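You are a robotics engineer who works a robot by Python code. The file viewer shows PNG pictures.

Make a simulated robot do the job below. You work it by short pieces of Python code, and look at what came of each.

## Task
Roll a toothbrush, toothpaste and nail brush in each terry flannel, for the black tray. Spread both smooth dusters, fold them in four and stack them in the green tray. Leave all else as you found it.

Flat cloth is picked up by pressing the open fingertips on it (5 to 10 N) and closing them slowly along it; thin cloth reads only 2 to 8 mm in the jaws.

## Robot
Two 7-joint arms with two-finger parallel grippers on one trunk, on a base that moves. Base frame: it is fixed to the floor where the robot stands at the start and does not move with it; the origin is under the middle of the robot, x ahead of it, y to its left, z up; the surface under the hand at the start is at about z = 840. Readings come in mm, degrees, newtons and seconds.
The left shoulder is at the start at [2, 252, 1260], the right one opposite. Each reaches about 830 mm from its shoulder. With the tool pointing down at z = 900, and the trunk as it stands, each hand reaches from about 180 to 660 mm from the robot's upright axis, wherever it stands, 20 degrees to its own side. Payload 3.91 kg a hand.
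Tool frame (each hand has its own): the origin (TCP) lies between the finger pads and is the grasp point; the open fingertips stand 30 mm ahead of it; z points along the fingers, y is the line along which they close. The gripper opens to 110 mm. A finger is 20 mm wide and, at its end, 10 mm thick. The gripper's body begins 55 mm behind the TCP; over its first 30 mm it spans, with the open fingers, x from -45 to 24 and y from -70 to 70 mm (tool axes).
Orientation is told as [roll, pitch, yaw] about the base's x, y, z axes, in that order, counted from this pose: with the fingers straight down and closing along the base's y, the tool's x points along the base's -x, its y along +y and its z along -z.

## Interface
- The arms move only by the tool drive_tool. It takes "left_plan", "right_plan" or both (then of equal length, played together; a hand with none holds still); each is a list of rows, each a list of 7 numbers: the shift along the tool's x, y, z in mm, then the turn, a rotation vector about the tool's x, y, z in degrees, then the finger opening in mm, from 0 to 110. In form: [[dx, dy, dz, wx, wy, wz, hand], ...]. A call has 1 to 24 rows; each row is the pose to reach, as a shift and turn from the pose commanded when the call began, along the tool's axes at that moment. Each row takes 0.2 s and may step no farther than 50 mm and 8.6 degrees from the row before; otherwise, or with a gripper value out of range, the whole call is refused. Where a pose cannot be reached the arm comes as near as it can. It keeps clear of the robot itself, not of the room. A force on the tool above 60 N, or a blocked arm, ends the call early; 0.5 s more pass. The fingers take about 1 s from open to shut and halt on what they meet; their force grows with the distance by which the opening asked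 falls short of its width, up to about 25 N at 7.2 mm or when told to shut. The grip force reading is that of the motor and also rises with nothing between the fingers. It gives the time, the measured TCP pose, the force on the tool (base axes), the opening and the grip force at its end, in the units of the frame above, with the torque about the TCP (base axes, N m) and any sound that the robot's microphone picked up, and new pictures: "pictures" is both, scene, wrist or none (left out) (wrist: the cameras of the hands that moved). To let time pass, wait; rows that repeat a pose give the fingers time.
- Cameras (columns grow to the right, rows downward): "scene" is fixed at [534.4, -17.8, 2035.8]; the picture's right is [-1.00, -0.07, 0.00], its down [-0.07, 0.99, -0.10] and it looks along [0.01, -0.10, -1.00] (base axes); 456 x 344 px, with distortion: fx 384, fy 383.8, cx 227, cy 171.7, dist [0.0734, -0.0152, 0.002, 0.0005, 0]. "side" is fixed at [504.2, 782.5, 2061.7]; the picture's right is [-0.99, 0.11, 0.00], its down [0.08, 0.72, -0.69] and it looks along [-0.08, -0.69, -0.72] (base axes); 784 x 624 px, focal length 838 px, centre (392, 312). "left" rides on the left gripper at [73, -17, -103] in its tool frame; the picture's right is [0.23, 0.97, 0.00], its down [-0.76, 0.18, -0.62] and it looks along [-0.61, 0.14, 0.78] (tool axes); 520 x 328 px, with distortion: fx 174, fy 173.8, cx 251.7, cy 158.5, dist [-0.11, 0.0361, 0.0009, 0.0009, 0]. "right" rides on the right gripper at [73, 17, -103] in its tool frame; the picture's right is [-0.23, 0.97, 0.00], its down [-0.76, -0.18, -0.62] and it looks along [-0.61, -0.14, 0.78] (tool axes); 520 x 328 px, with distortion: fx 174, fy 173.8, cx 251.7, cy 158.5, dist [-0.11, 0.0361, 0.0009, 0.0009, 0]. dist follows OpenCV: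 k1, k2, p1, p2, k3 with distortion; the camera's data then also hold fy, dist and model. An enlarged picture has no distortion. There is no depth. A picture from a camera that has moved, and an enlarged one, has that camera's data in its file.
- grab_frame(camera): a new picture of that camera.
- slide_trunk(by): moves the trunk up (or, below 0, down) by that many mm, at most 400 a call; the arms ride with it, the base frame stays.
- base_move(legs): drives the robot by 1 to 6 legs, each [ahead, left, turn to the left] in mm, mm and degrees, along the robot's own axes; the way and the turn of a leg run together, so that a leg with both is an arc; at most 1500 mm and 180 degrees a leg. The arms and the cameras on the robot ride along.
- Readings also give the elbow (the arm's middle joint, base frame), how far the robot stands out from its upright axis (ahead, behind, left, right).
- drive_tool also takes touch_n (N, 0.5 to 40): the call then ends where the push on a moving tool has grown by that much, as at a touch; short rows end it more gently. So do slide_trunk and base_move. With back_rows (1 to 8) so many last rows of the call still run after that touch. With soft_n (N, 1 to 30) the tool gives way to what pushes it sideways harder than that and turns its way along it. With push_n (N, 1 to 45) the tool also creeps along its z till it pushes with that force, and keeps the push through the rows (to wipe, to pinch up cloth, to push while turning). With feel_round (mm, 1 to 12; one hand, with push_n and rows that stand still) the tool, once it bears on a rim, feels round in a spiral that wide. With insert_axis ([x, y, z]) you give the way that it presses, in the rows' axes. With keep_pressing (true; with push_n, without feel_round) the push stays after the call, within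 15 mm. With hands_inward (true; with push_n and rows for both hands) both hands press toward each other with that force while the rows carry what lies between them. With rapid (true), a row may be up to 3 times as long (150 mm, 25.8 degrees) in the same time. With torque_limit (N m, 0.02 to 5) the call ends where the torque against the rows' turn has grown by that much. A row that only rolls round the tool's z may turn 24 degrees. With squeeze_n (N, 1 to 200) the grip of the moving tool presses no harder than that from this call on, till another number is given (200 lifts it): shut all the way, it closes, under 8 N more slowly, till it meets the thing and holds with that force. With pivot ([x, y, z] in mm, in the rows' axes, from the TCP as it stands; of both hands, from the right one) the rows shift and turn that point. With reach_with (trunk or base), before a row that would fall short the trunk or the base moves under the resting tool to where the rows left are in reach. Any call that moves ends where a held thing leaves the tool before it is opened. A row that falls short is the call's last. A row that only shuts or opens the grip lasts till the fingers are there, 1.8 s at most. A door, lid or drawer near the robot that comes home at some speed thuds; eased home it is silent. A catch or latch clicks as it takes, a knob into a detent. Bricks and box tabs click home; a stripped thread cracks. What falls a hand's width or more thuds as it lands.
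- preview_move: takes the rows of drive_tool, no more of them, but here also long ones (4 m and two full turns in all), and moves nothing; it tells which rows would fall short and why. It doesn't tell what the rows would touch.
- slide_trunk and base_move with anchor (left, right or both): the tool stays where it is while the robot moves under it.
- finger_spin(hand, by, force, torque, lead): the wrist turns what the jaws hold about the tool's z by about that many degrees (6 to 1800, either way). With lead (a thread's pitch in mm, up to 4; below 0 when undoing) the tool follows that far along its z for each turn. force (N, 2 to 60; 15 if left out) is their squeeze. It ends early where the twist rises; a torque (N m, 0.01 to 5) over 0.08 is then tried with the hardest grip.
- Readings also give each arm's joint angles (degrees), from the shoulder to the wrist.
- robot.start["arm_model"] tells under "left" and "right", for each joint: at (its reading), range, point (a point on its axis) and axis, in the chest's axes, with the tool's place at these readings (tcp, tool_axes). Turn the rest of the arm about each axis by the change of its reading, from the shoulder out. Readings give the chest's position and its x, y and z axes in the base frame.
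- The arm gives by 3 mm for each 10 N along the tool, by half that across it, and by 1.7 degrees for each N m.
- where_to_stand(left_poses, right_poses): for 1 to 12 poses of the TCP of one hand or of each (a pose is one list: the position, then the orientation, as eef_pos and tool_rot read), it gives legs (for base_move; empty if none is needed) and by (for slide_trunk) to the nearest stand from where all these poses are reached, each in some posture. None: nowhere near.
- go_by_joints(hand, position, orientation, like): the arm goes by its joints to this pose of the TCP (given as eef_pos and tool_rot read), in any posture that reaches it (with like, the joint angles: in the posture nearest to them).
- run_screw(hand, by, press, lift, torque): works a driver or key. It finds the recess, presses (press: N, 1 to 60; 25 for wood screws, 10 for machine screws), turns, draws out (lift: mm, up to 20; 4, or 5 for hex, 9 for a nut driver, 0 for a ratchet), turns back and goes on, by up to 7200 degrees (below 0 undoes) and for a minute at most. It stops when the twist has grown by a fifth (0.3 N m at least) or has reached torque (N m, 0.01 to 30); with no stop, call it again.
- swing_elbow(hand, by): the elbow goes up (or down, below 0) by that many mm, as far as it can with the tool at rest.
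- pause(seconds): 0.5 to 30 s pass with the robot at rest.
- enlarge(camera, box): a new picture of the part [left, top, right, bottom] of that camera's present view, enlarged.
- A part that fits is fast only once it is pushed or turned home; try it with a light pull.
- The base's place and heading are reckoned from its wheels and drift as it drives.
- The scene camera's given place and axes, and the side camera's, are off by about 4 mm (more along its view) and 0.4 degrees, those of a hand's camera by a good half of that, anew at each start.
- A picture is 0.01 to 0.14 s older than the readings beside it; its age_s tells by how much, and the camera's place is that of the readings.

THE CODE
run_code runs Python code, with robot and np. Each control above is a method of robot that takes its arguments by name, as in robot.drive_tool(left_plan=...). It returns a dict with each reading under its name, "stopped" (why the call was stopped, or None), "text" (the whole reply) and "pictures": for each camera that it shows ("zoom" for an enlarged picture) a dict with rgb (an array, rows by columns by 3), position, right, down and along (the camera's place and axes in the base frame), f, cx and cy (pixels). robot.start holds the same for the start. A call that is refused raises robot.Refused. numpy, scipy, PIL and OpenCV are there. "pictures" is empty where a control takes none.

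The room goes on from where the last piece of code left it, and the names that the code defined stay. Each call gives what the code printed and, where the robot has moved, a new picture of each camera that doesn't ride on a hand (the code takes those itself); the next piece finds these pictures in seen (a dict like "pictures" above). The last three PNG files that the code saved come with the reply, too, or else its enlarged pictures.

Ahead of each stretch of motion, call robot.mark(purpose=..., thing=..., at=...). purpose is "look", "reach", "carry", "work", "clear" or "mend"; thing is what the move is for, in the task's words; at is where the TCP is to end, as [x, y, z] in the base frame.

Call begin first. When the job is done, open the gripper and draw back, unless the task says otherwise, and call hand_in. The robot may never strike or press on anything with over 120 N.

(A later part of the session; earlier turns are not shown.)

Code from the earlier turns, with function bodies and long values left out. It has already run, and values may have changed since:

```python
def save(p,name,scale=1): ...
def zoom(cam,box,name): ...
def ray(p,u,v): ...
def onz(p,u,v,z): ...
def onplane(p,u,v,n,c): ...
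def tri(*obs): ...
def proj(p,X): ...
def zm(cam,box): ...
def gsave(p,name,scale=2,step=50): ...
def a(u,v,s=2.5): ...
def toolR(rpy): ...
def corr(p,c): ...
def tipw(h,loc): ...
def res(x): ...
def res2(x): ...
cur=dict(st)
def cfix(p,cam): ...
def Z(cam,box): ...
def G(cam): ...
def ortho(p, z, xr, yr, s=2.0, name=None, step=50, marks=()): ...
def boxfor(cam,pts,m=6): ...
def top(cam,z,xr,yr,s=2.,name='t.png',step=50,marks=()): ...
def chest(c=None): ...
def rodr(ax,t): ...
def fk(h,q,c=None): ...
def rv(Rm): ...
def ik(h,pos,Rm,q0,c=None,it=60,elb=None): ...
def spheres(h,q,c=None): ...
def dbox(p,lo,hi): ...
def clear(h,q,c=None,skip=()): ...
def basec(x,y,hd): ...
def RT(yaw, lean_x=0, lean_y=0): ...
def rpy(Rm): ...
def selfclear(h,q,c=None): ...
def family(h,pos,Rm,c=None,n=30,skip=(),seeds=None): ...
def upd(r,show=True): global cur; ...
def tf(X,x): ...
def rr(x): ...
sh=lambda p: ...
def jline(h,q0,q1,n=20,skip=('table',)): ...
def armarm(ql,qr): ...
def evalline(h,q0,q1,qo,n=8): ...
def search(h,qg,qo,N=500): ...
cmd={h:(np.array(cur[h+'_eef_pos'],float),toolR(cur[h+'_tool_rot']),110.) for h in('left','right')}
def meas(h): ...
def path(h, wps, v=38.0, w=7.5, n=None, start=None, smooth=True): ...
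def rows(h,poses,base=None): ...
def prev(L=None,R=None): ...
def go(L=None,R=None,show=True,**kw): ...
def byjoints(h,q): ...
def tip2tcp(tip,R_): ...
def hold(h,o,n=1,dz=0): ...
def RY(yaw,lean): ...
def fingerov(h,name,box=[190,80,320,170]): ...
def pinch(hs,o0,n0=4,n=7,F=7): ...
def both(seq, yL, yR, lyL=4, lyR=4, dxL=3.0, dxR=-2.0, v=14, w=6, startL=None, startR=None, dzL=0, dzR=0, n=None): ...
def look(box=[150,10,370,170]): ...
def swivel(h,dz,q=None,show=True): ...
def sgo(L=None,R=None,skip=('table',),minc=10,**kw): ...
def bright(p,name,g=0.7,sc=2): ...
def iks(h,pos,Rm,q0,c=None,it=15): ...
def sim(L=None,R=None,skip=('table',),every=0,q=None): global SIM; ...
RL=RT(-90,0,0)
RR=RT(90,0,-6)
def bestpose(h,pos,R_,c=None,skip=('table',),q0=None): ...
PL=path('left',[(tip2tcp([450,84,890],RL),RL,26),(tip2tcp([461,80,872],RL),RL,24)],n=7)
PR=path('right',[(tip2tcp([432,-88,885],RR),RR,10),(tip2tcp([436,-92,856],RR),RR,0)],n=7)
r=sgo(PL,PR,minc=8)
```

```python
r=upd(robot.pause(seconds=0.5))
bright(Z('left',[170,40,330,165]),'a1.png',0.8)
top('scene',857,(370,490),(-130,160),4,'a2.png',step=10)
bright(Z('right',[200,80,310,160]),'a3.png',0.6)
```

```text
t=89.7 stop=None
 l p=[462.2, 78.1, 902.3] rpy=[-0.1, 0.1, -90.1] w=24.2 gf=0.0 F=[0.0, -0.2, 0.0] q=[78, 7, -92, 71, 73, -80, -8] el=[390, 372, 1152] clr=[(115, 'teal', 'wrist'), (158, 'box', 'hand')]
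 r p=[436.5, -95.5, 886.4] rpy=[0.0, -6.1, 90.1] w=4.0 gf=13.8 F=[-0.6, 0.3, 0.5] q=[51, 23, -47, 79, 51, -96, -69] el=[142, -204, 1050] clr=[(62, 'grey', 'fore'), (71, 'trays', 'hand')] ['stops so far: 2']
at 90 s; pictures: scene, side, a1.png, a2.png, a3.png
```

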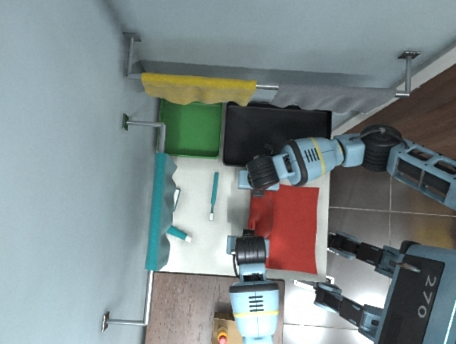

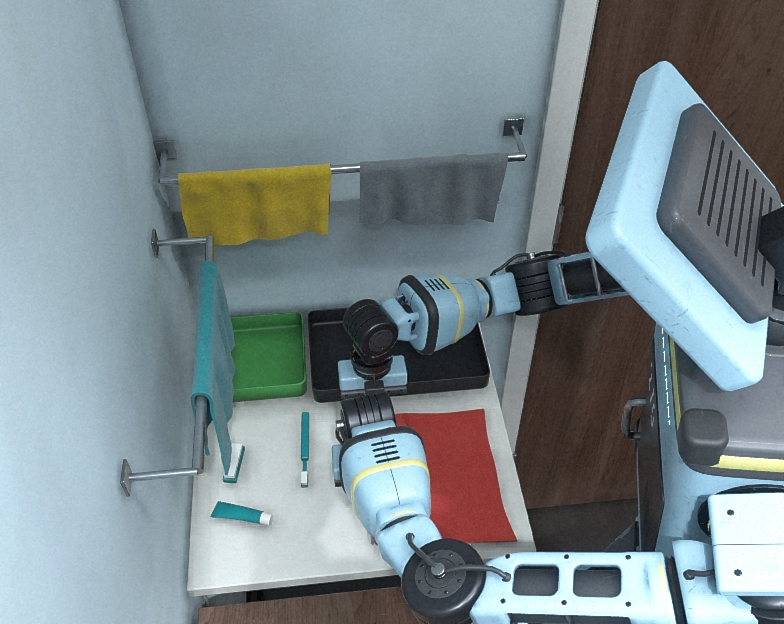

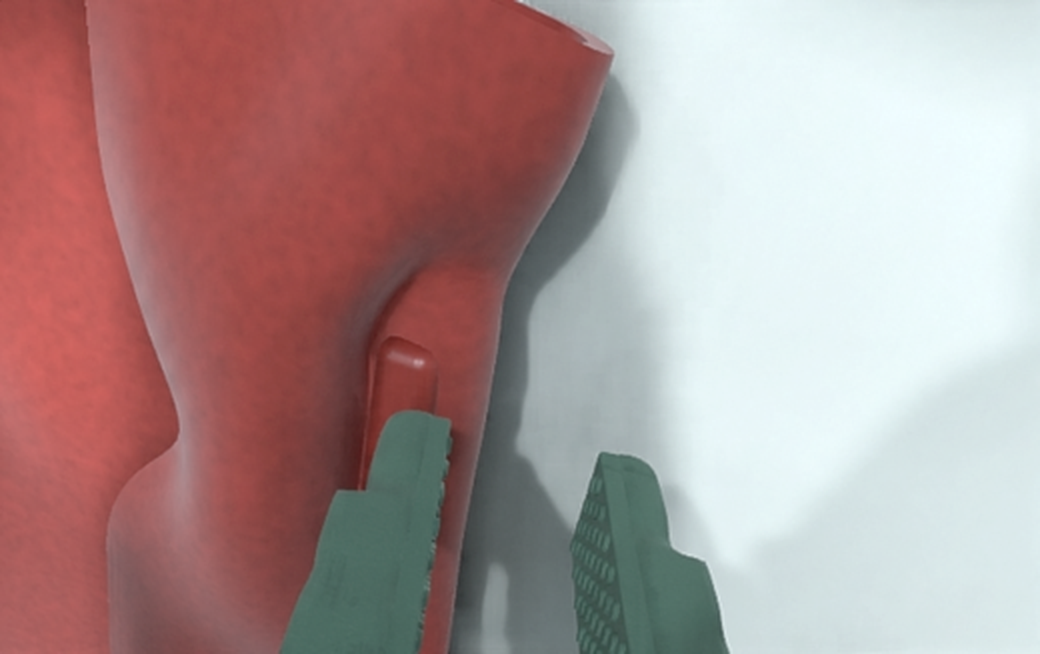

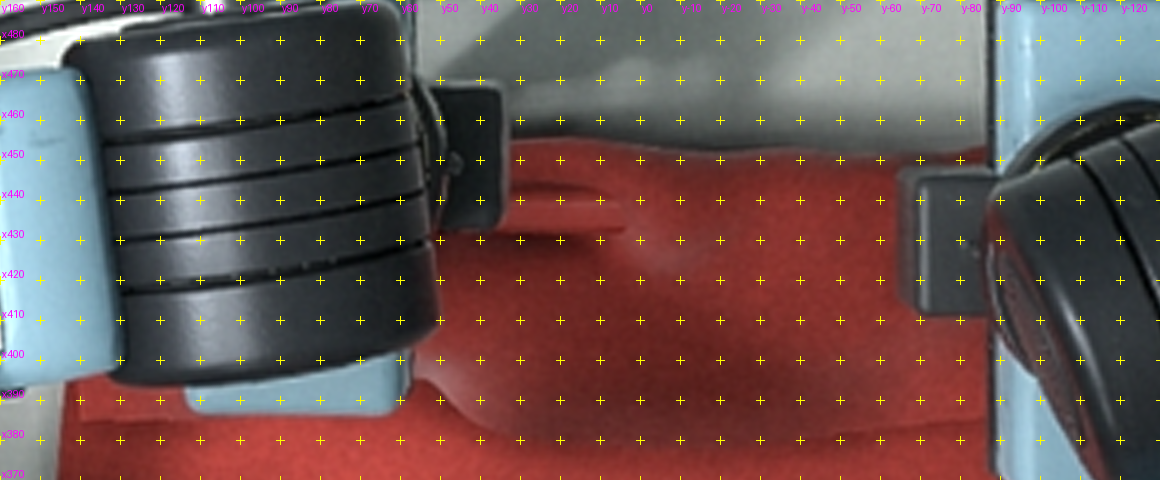

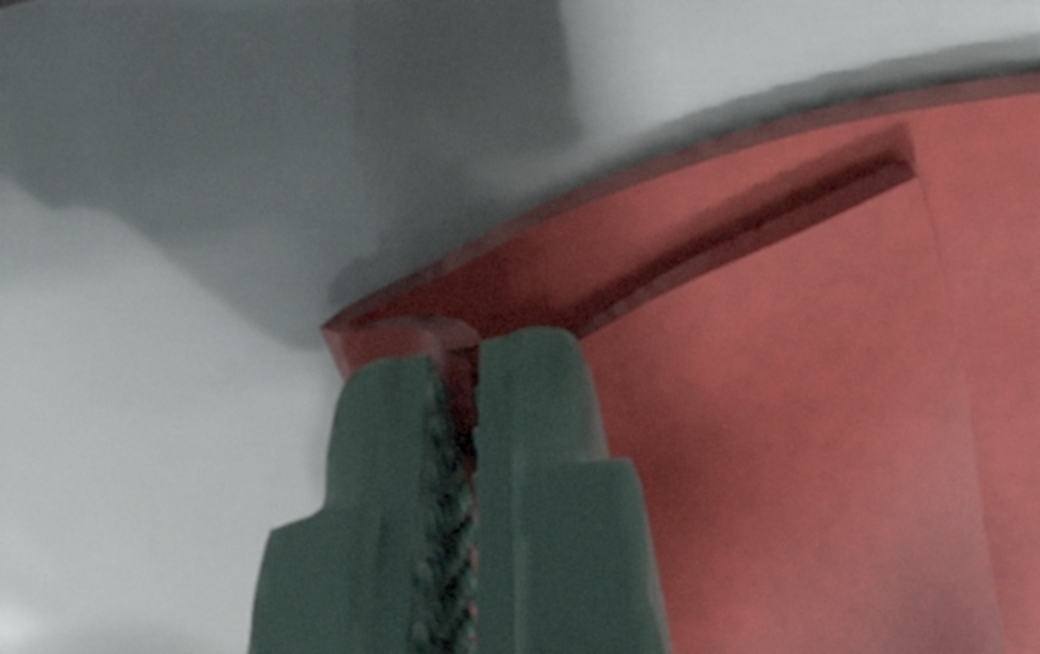

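```python
r=go(L=path('left',[(tip2tcp([457,80,866],RL),RL,24),(tip2tcp([457,80,848],RL),RL,24)],v=4),touch_n=2.0)
print('tip',meas('left')[0]+meas('left')[1][:,2]*30)
bright(Z('left',[170,40,330,165]),'a1.png',0.8)
```

```text
t=91.5 stop=stopped in row 7 (left hand): the force on the tool changed by as much as was asked; the commanded pose now lies on the row's line, as far along as the tool got
 l p=[458.1, 78.4, 887.3] rpy=[-0.1, 0.1, -90.1] w=24.2 gf=0.0 F=[-0.1, -0.3, -0.2] q=[76, 6, -92, 70, 72, -79, -8] el=[387, 371, 1143] clr=[(118, 'teal', 'wrist'), (149, 'box', 'hand')]
 r p=[436.4, -95.4, 886.4] rpy=[0.0, -6.1, 90.1] w=4.0 gf=13.5 F=[-0.1, 0.0, -0.5] q=[51, 23, -47, 79, 51, -96, -68] el=[142, -204, 1050] clr=[(63, 'grey', 'fore'), (71, 'trays', 'hand')] ["left joints allow a turn about the tool's z of: [160.0, -210.0]", 'stops so far: 2', "stopped in row 7 (left hand): the force on the tool changed by as much as was asked; the commanded pose now lies on the row's line, as far along as the tool got"]
tip [458.04773161  78.45245108 857.30009139]
at 92 s; pictures: scene, side, a1.png
```

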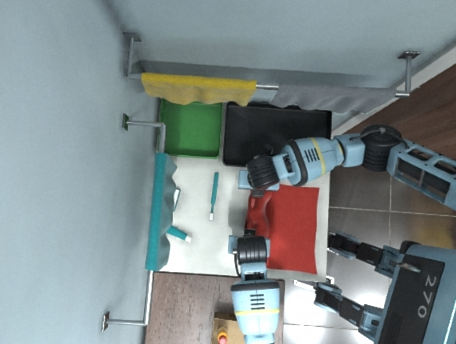

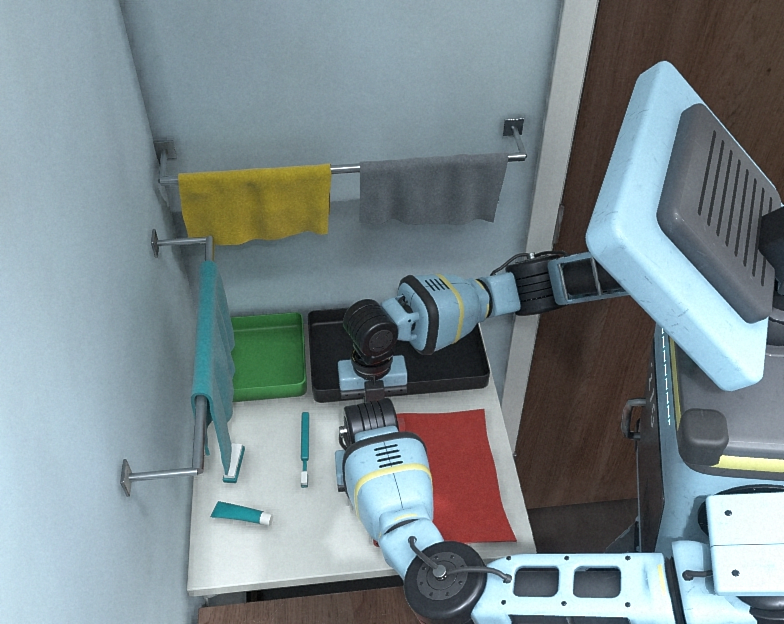

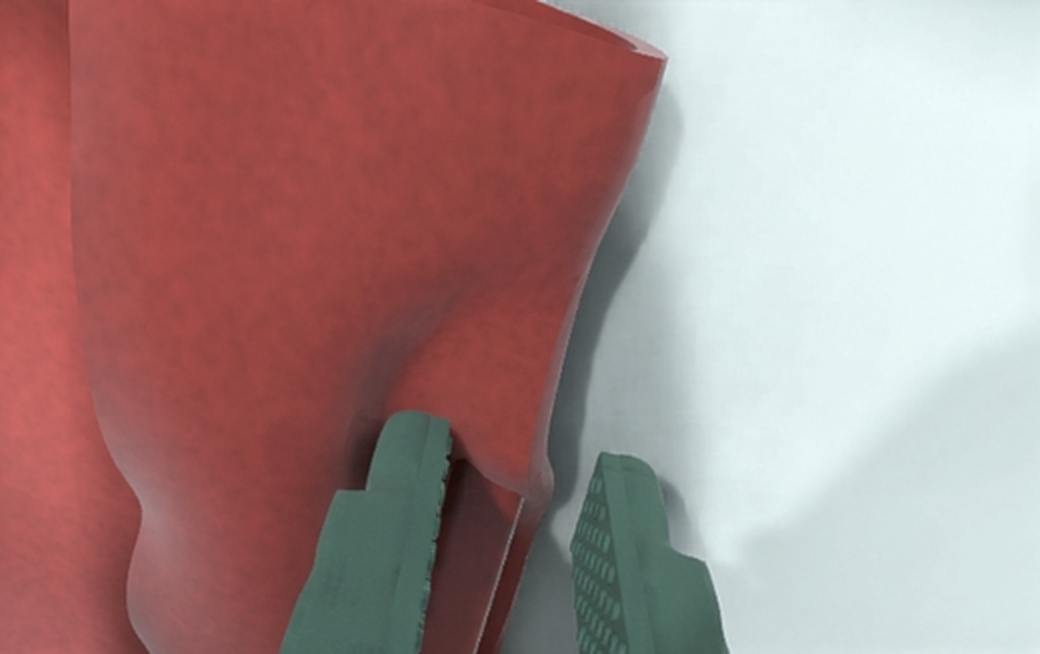

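```python
r=go(L=path('left',[(tip2tcp([458,70,880],RL),RL,24)],v=10))
bright(Z('left',[170,40,330,185]),'a1.png',0.8)
top('scene',857,(370,490),(-130,160),4,'a2.png',step=10)
top('left',857,(380,490),(-30,160),6,'a3.png',step=10)
```

```text
t=92.9 stop=None
 l p=[457.6, 69.9, 910.5] rpy=[-0.1, 0.0, -90.1] w=24.2 gf=0.0 F=[0.0, -0.3, 0.1] q=[78, 6, -91, 71, 73, -82, -8] el=[389, 366, 1154] clr=[(119, 'teal', 'wrist'), (163, 'brail', 'wrist')]
 r p=[436.5, -95.5, 886.3] rpy=[0.0, -6.1, 90.1] w=4.0 gf=13.6 F=[0.0, 0.0, -0.2] q=[51, 23, -47, 79, 51, -96, -68] el=[142, -204, 1050] clr=[(63, 'grey', 'fore'), (71, 'trays', 'hand')] ["left joints allow a turn about the tool's z of: [160.0, -200.0]", 'stops so far: 2']
at 94 s; pictures: scene, side, a1.png, a2.png, a3.png
```

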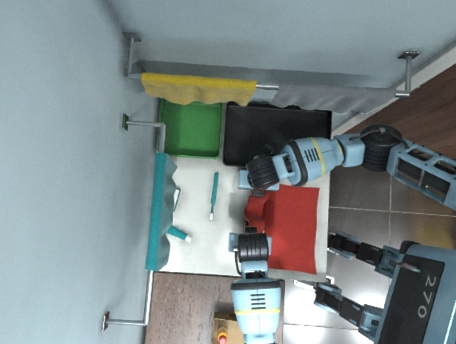

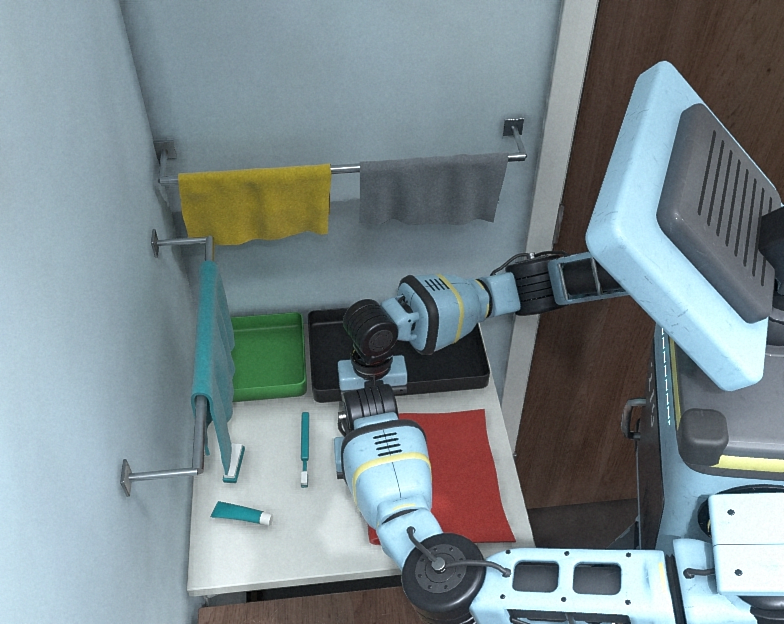

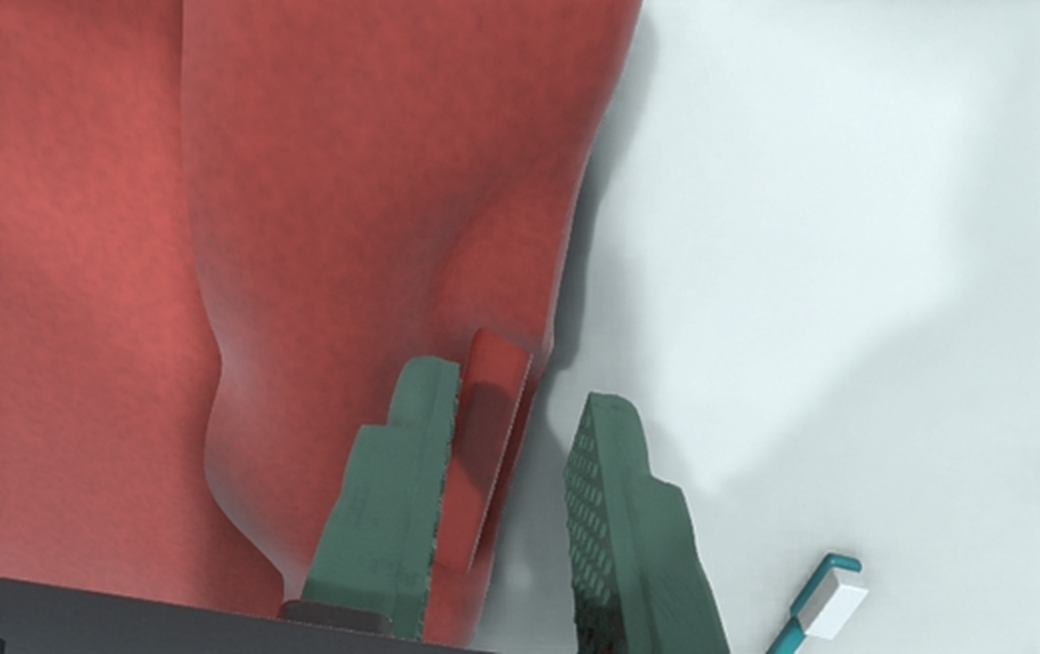

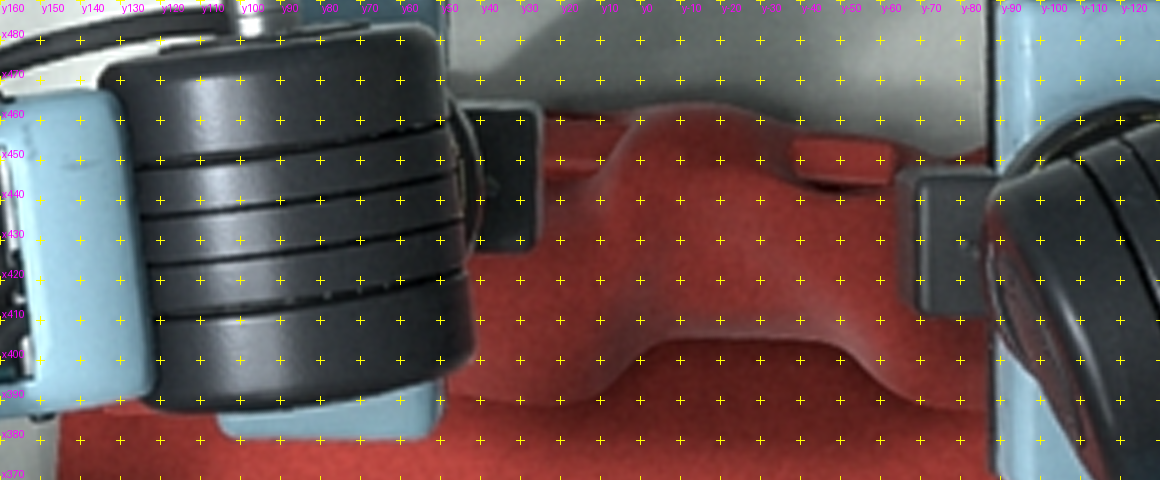

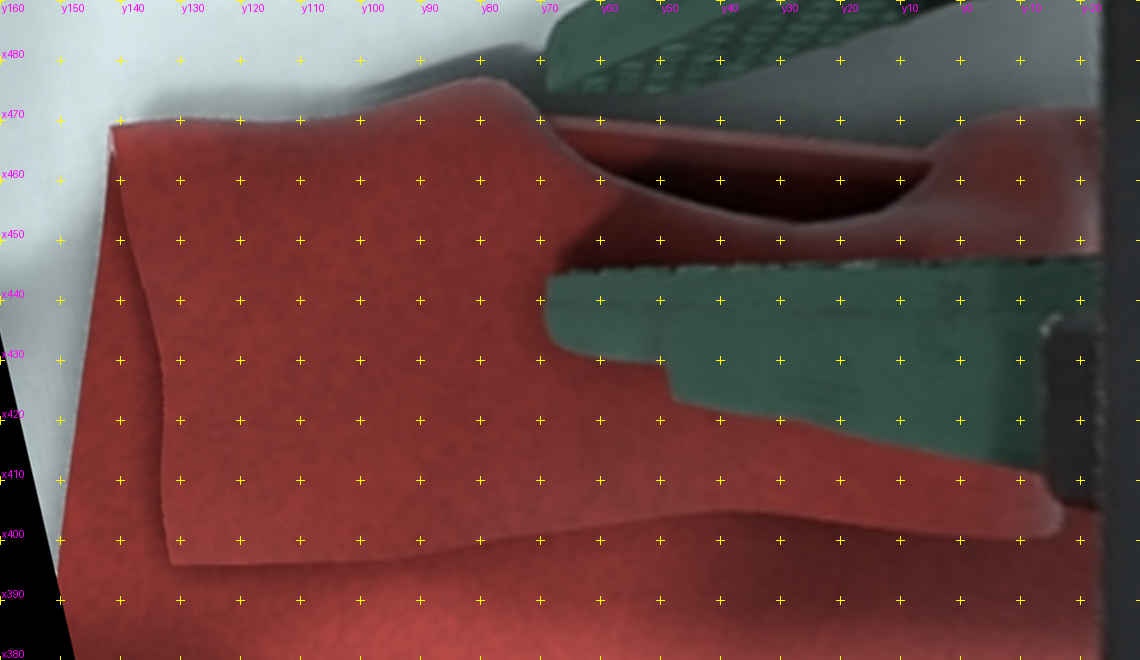

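```python
r=upd(robot.pause(seconds=1.0),False)
bright(Z('left',[170,40,330,185]),'a1.png',0.8)
top('scene',857,(370,490),(-130,160),4,'a2.png',step=10)
top('left',857,(380,490),(-30,160),6,'a3.png',step=10)
print(r['time'])
```

```text
96.2
at 96 s; pictures: scene, side, a1.png, a2.png, a3.png
```

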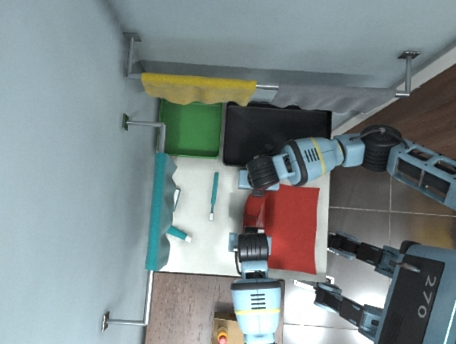

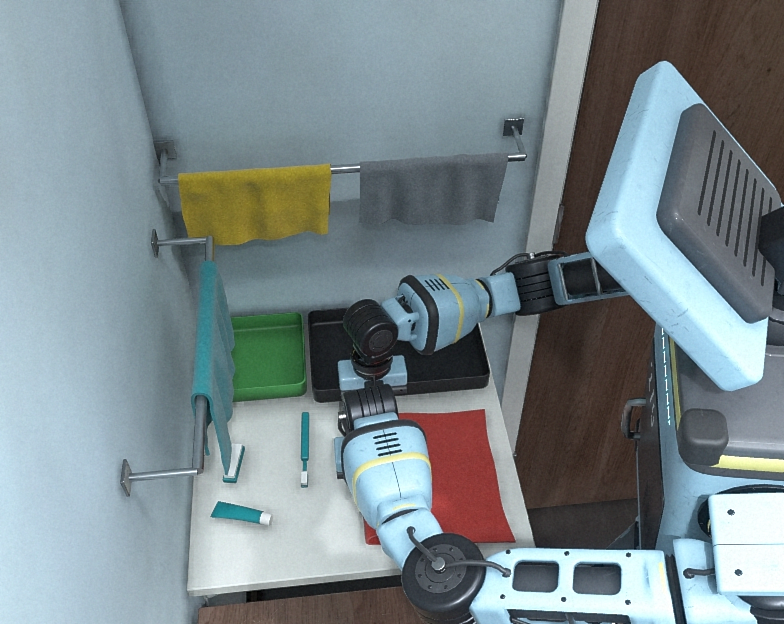

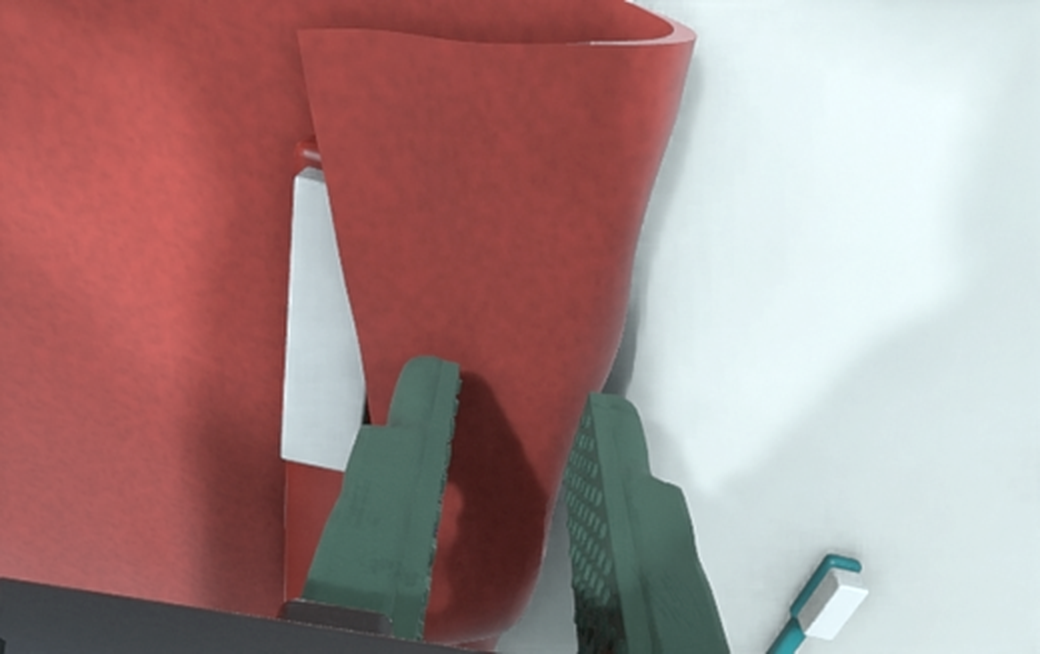

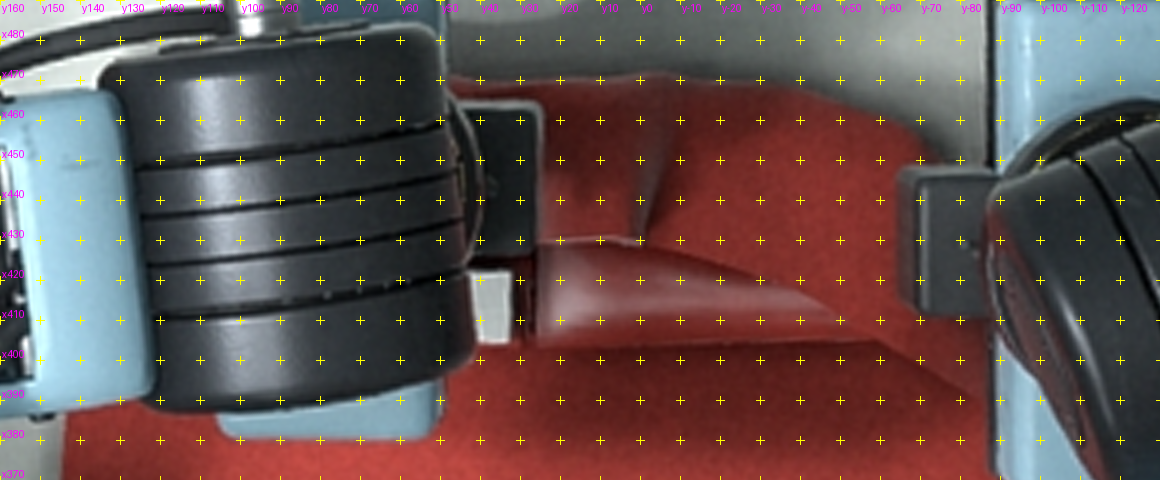

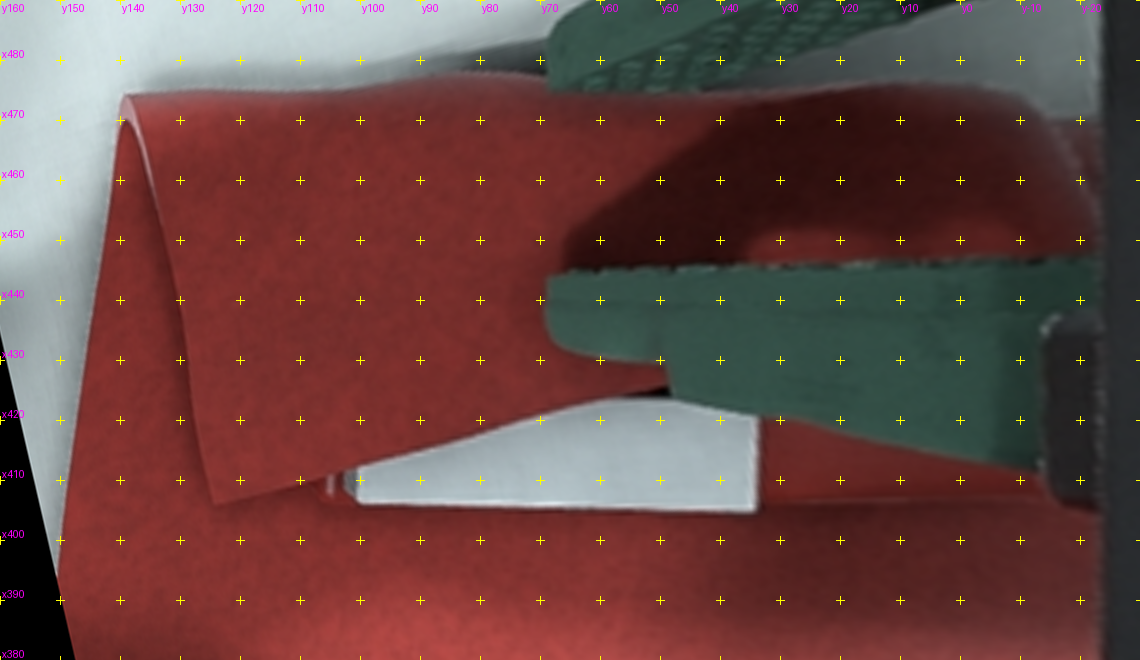

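```python
bright(Z('left',[140,10,360,185]),'a1.png',0.8)
bright(Z('right',[150,40,370,185]),'a2.png',0.6)
top('scene',857,(370,490),(-130,160),4,'a3.png',step=10)
print(robot.grab_frame(camera='scene')['text'])
```

```text
taken
at 96 s; pictures: a1.png, a2.png, a3.png
```

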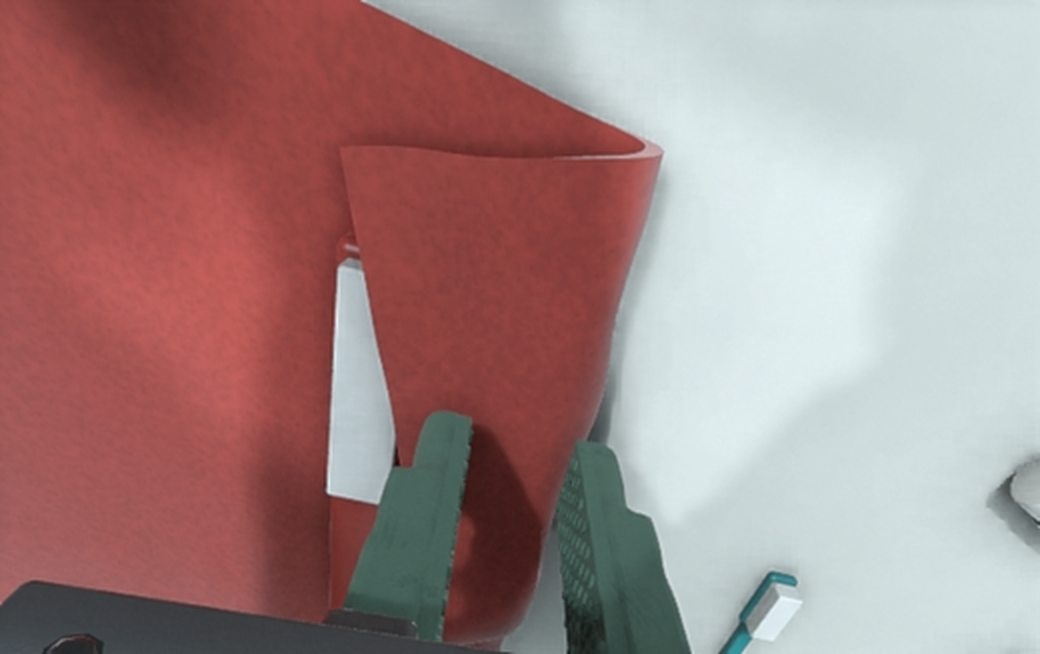

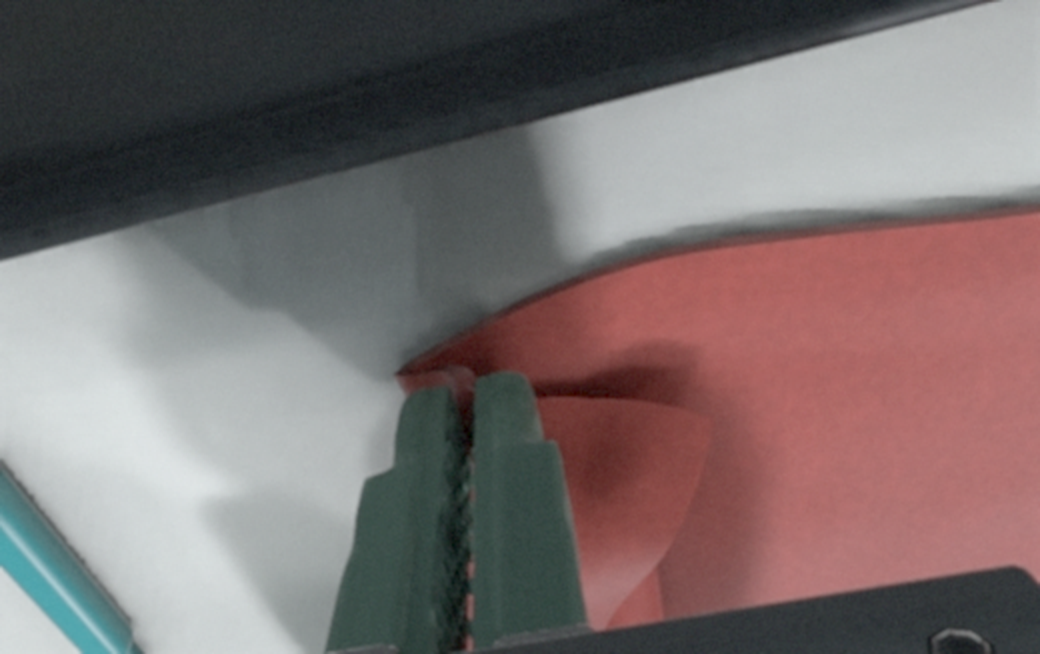

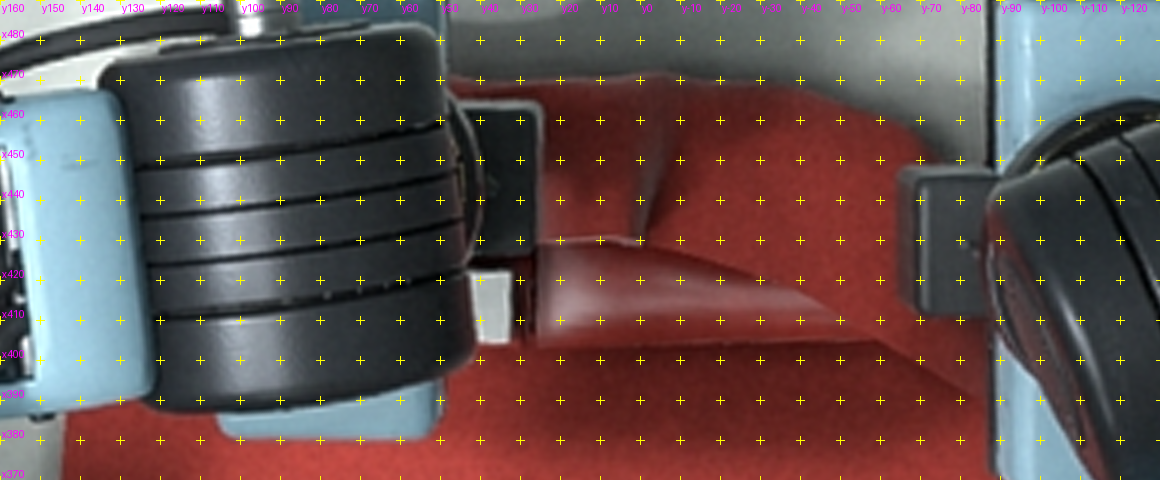

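```python
zL0=Z('left',[140,10,360,185])
robot.mark(purpose='mend',thing='red flannel: draw the flap over the items again',at=[422,116,890])
r=sgo(L=path('left',[(tip2tcp([440,100,890],RL),RL,24),(tip2tcp([420,118,884],RL),RL,24)],v=20))
zL1=Z('left',[140,10,360,185]); bright(zL1,'a1.png',0.8)
top('scene',857,(370,490),(-130,160),4,'a3.png',step=10)
```

```text
sim left {'c': (127, 'teal', 'wrist', 0), 's': 154, 'e': 0} [ 77.  15. -92.  89.  71. -83.   1.] [ 399.  422. 1151.]
sim arm-arm 66
preview: every row is in reach
t=97.4 stop=None
 l p=[419.9, 118.8, 913.3] rpy=[0.0, 0.0, -90.1] w=24.2 gf=0.0 F=[-0.1, -0.1, 0.2] q=[77, 16, -91, 90, 71, -83, 1] el=[398, 423, 1148] clr=[(136, 'box', 'hand'), (157, 'teal', 'wrist')]
 r p=[436.4, -95.3, 886.4] rpy=[0.0, -6.1, 90.0] w=4.0 gf=13.4 F=[0.0, 0.1, -0.4] q=[51, 23, -47, 79, 51, -96, -68] el=[142, -204, 1050] clr=[(63, 'grey', 'fore'), (71, 'trays', 'hand')] ["left joints allow a turn about the tool's z of: [170.0, -200.0]", 'stops so far: 2']
at 98 s; pictures: scene, side, a1.png, a3.png
```

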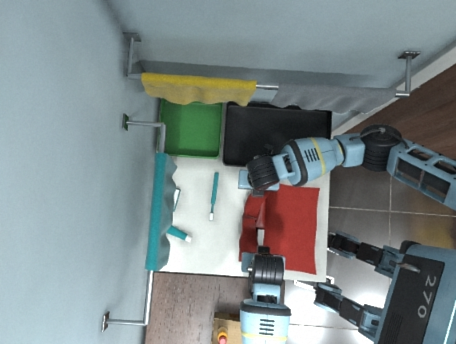

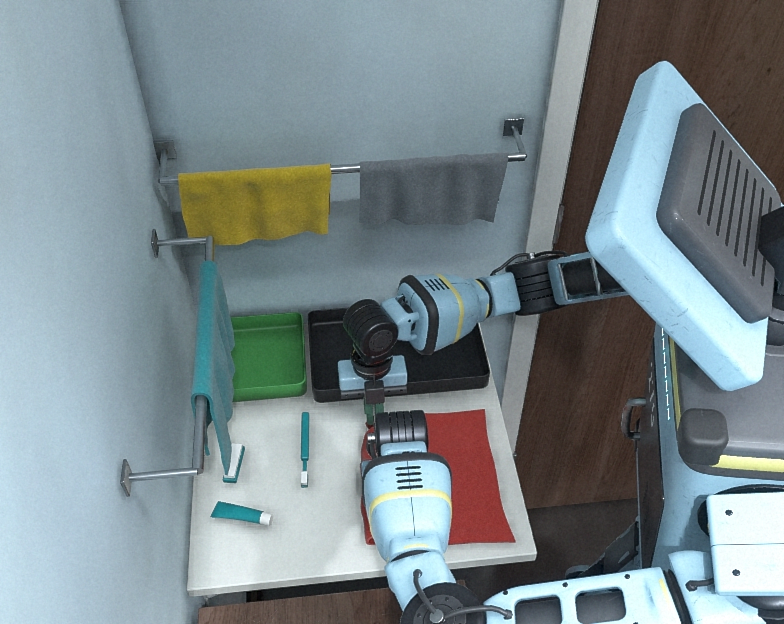

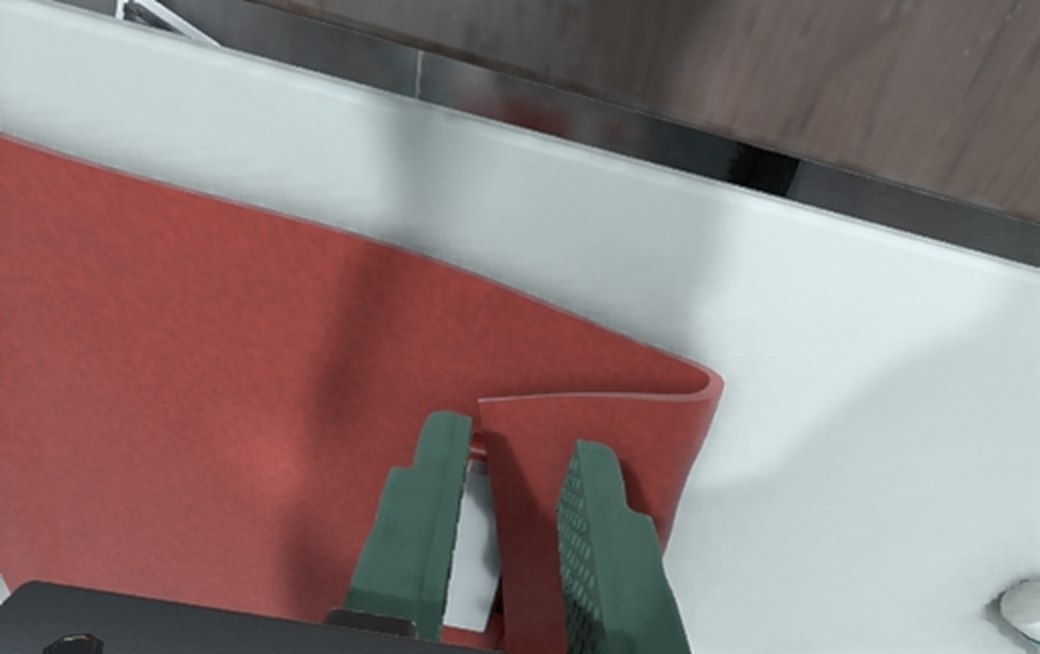

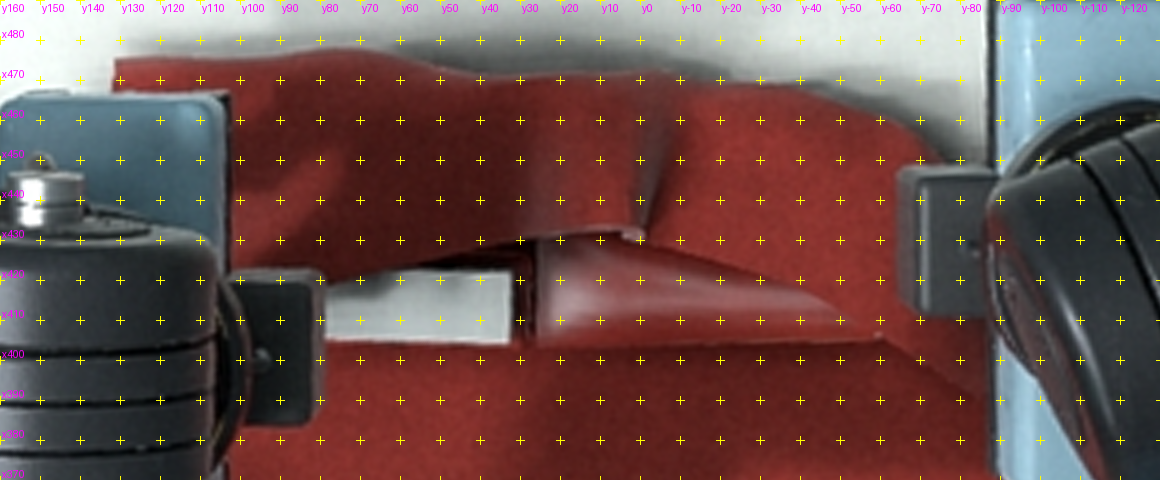

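```python
print('corner',tri((zL0,*a(340,147,2)),(zL1,*a(478,399,2))))
print('fold',tri((zL0,*a(662,152,2)),(zL1,*a(724,380,2))))
print('brush corner',tri((zL0,*a(328,492,2)),(zL1,*a(442,626,2))))
```

```text
corner (array([407.5, 125. , 864. ]), [0.3, 0.3])
fold (array([476.4, 138.9, 847.1]), [0.2, 0.2])
brush corner (array([409.1,  45. , 871.3]), [0.3, 0.3])
at 98 s; pictures: none, as the robot has not moved
```

```python
P=path('left',[(tip2tcp([417,118,858],RL),RL,24)],v=8)
P+=[(P[-1][0],RL,o) for o in(19,14,9,4,0,0)]
r=go(L=P,squeeze_n=200)
bright(Z('left',[180,70,330,175]),'a1.png',0.8)
top('scene',857,(370,490),(-130,160),4,'a3.png',step=10)
```

```text
t=105.5 stop=None
 l p=[416.7, 118.3, 888.0] rpy=[0.0, 0.1, -90.1] w=3.0 gf=4.8 F=[-0.1, -0.4, 0.6] q=[75, 15, -93, 88, 70, -81, 1] el=[394, 420, 1138] clr=[(117, 'box', 'hand'), (155, 'counter', 'hand')]
 r p=[436.5, -95.5, 886.3] rpy=[0.0, -6.1, 90.1] w=4.0 gf=14.0 F=[-0.1, -0.3, -0.1] q=[51, 23, -47, 79, 51, -96, -69] el=[142, -204, 1050] clr=[(63, 'grey', 'fore'), (71, 'trays', 'hand')] ["left joints allow a turn about the tool's z of: [170.0, -210.0]", 'stops so far: 2']
at 106 s; pictures: scene, side, a1.png, a3.png
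```

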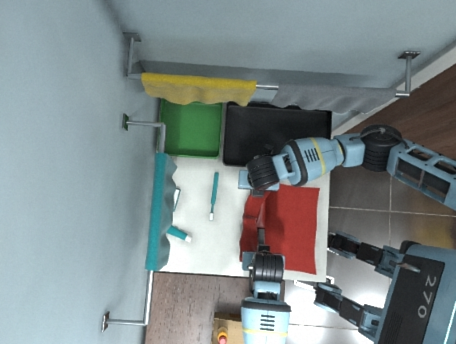

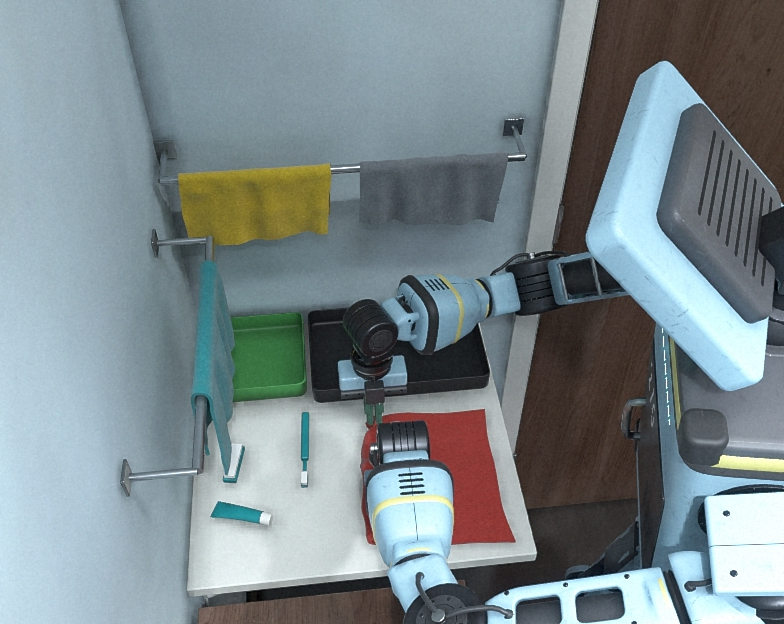

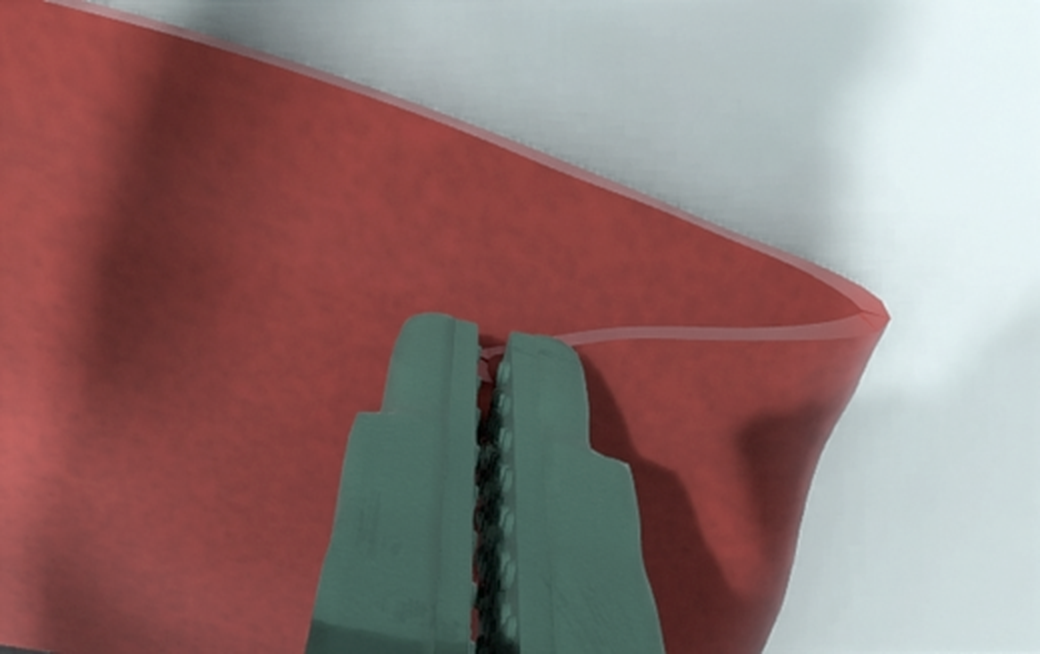

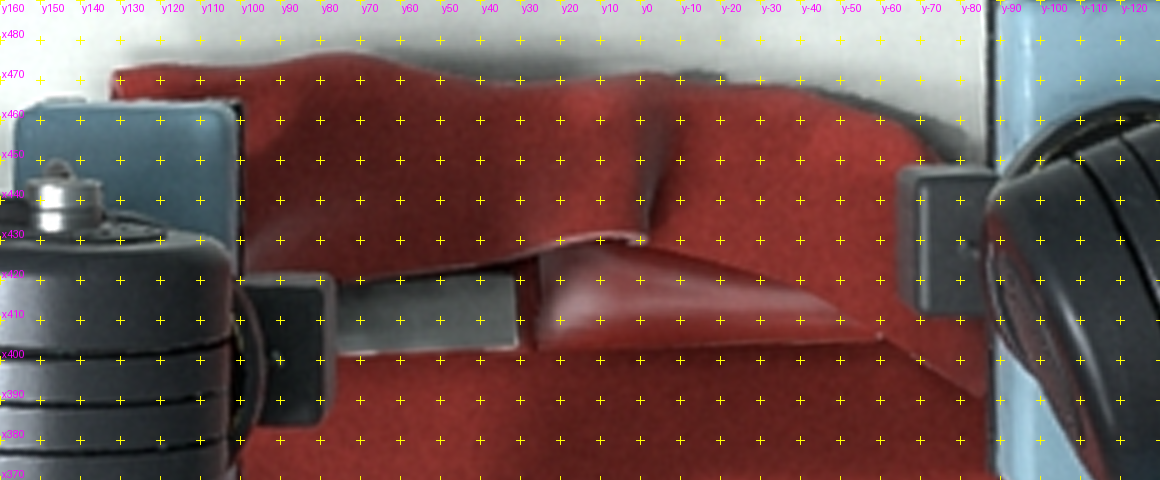

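```python
RLb=RT(-90,-10,15)
P=path('left',[(tip2tcp([420,126,880],RL),RL,0),(tip2tcp([422,134,893],RLb),RLb,0)],v=9)
r=sgo(L=P)
bright(Z('left',[170,70,330,185]),'a1.png',0.6)
top('scene',857,(370,490),(-130,160),4,'a3.png',step=10)
bright(Z('side',[345,480,425,560]),'a2.png',0.7,1.3)
```

```text
sim left {'c': (93, 'box', 'hand', 5), 's': 168, 'e': 0.1} [ 75.  28. -92. 107.  56. -71.   8.] [ 394.  496. 1145.]
sim arm-arm 101
preview: every row is in reach
t=107.2 stop=None
 l p=[416.5, 142.1, 921.2] rpy=[10.6, -15.1, -92.8] w=3.0 gf=4.5 F=[0.2, -0.2, -0.2] q=[74, 28, -92, 108, 55, -71, 8] el=[392, 498, 1142] clr=[(92, 'box', 'hand'), (169, 'counter', 'hand')]
 r p=[436.4, -95.4, 886.3] rpy=[0.0, -6.1, 90.0] w=4.0 gf=13.4 F=[0.0, -0.1, 0.2] q=[51, 23, -47, 79, 51, -96, -69] el=[142, -204, 1050] clr=[(63, 'grey', 'fore'), (71, 'trays', 'hand')] ["left joints allow a turn about the tool's z of: [210.0, -220.0]", 'stops so far: 2']
at 108 s; pictures: scene, side, a1.png, a3.png, a2.png
```

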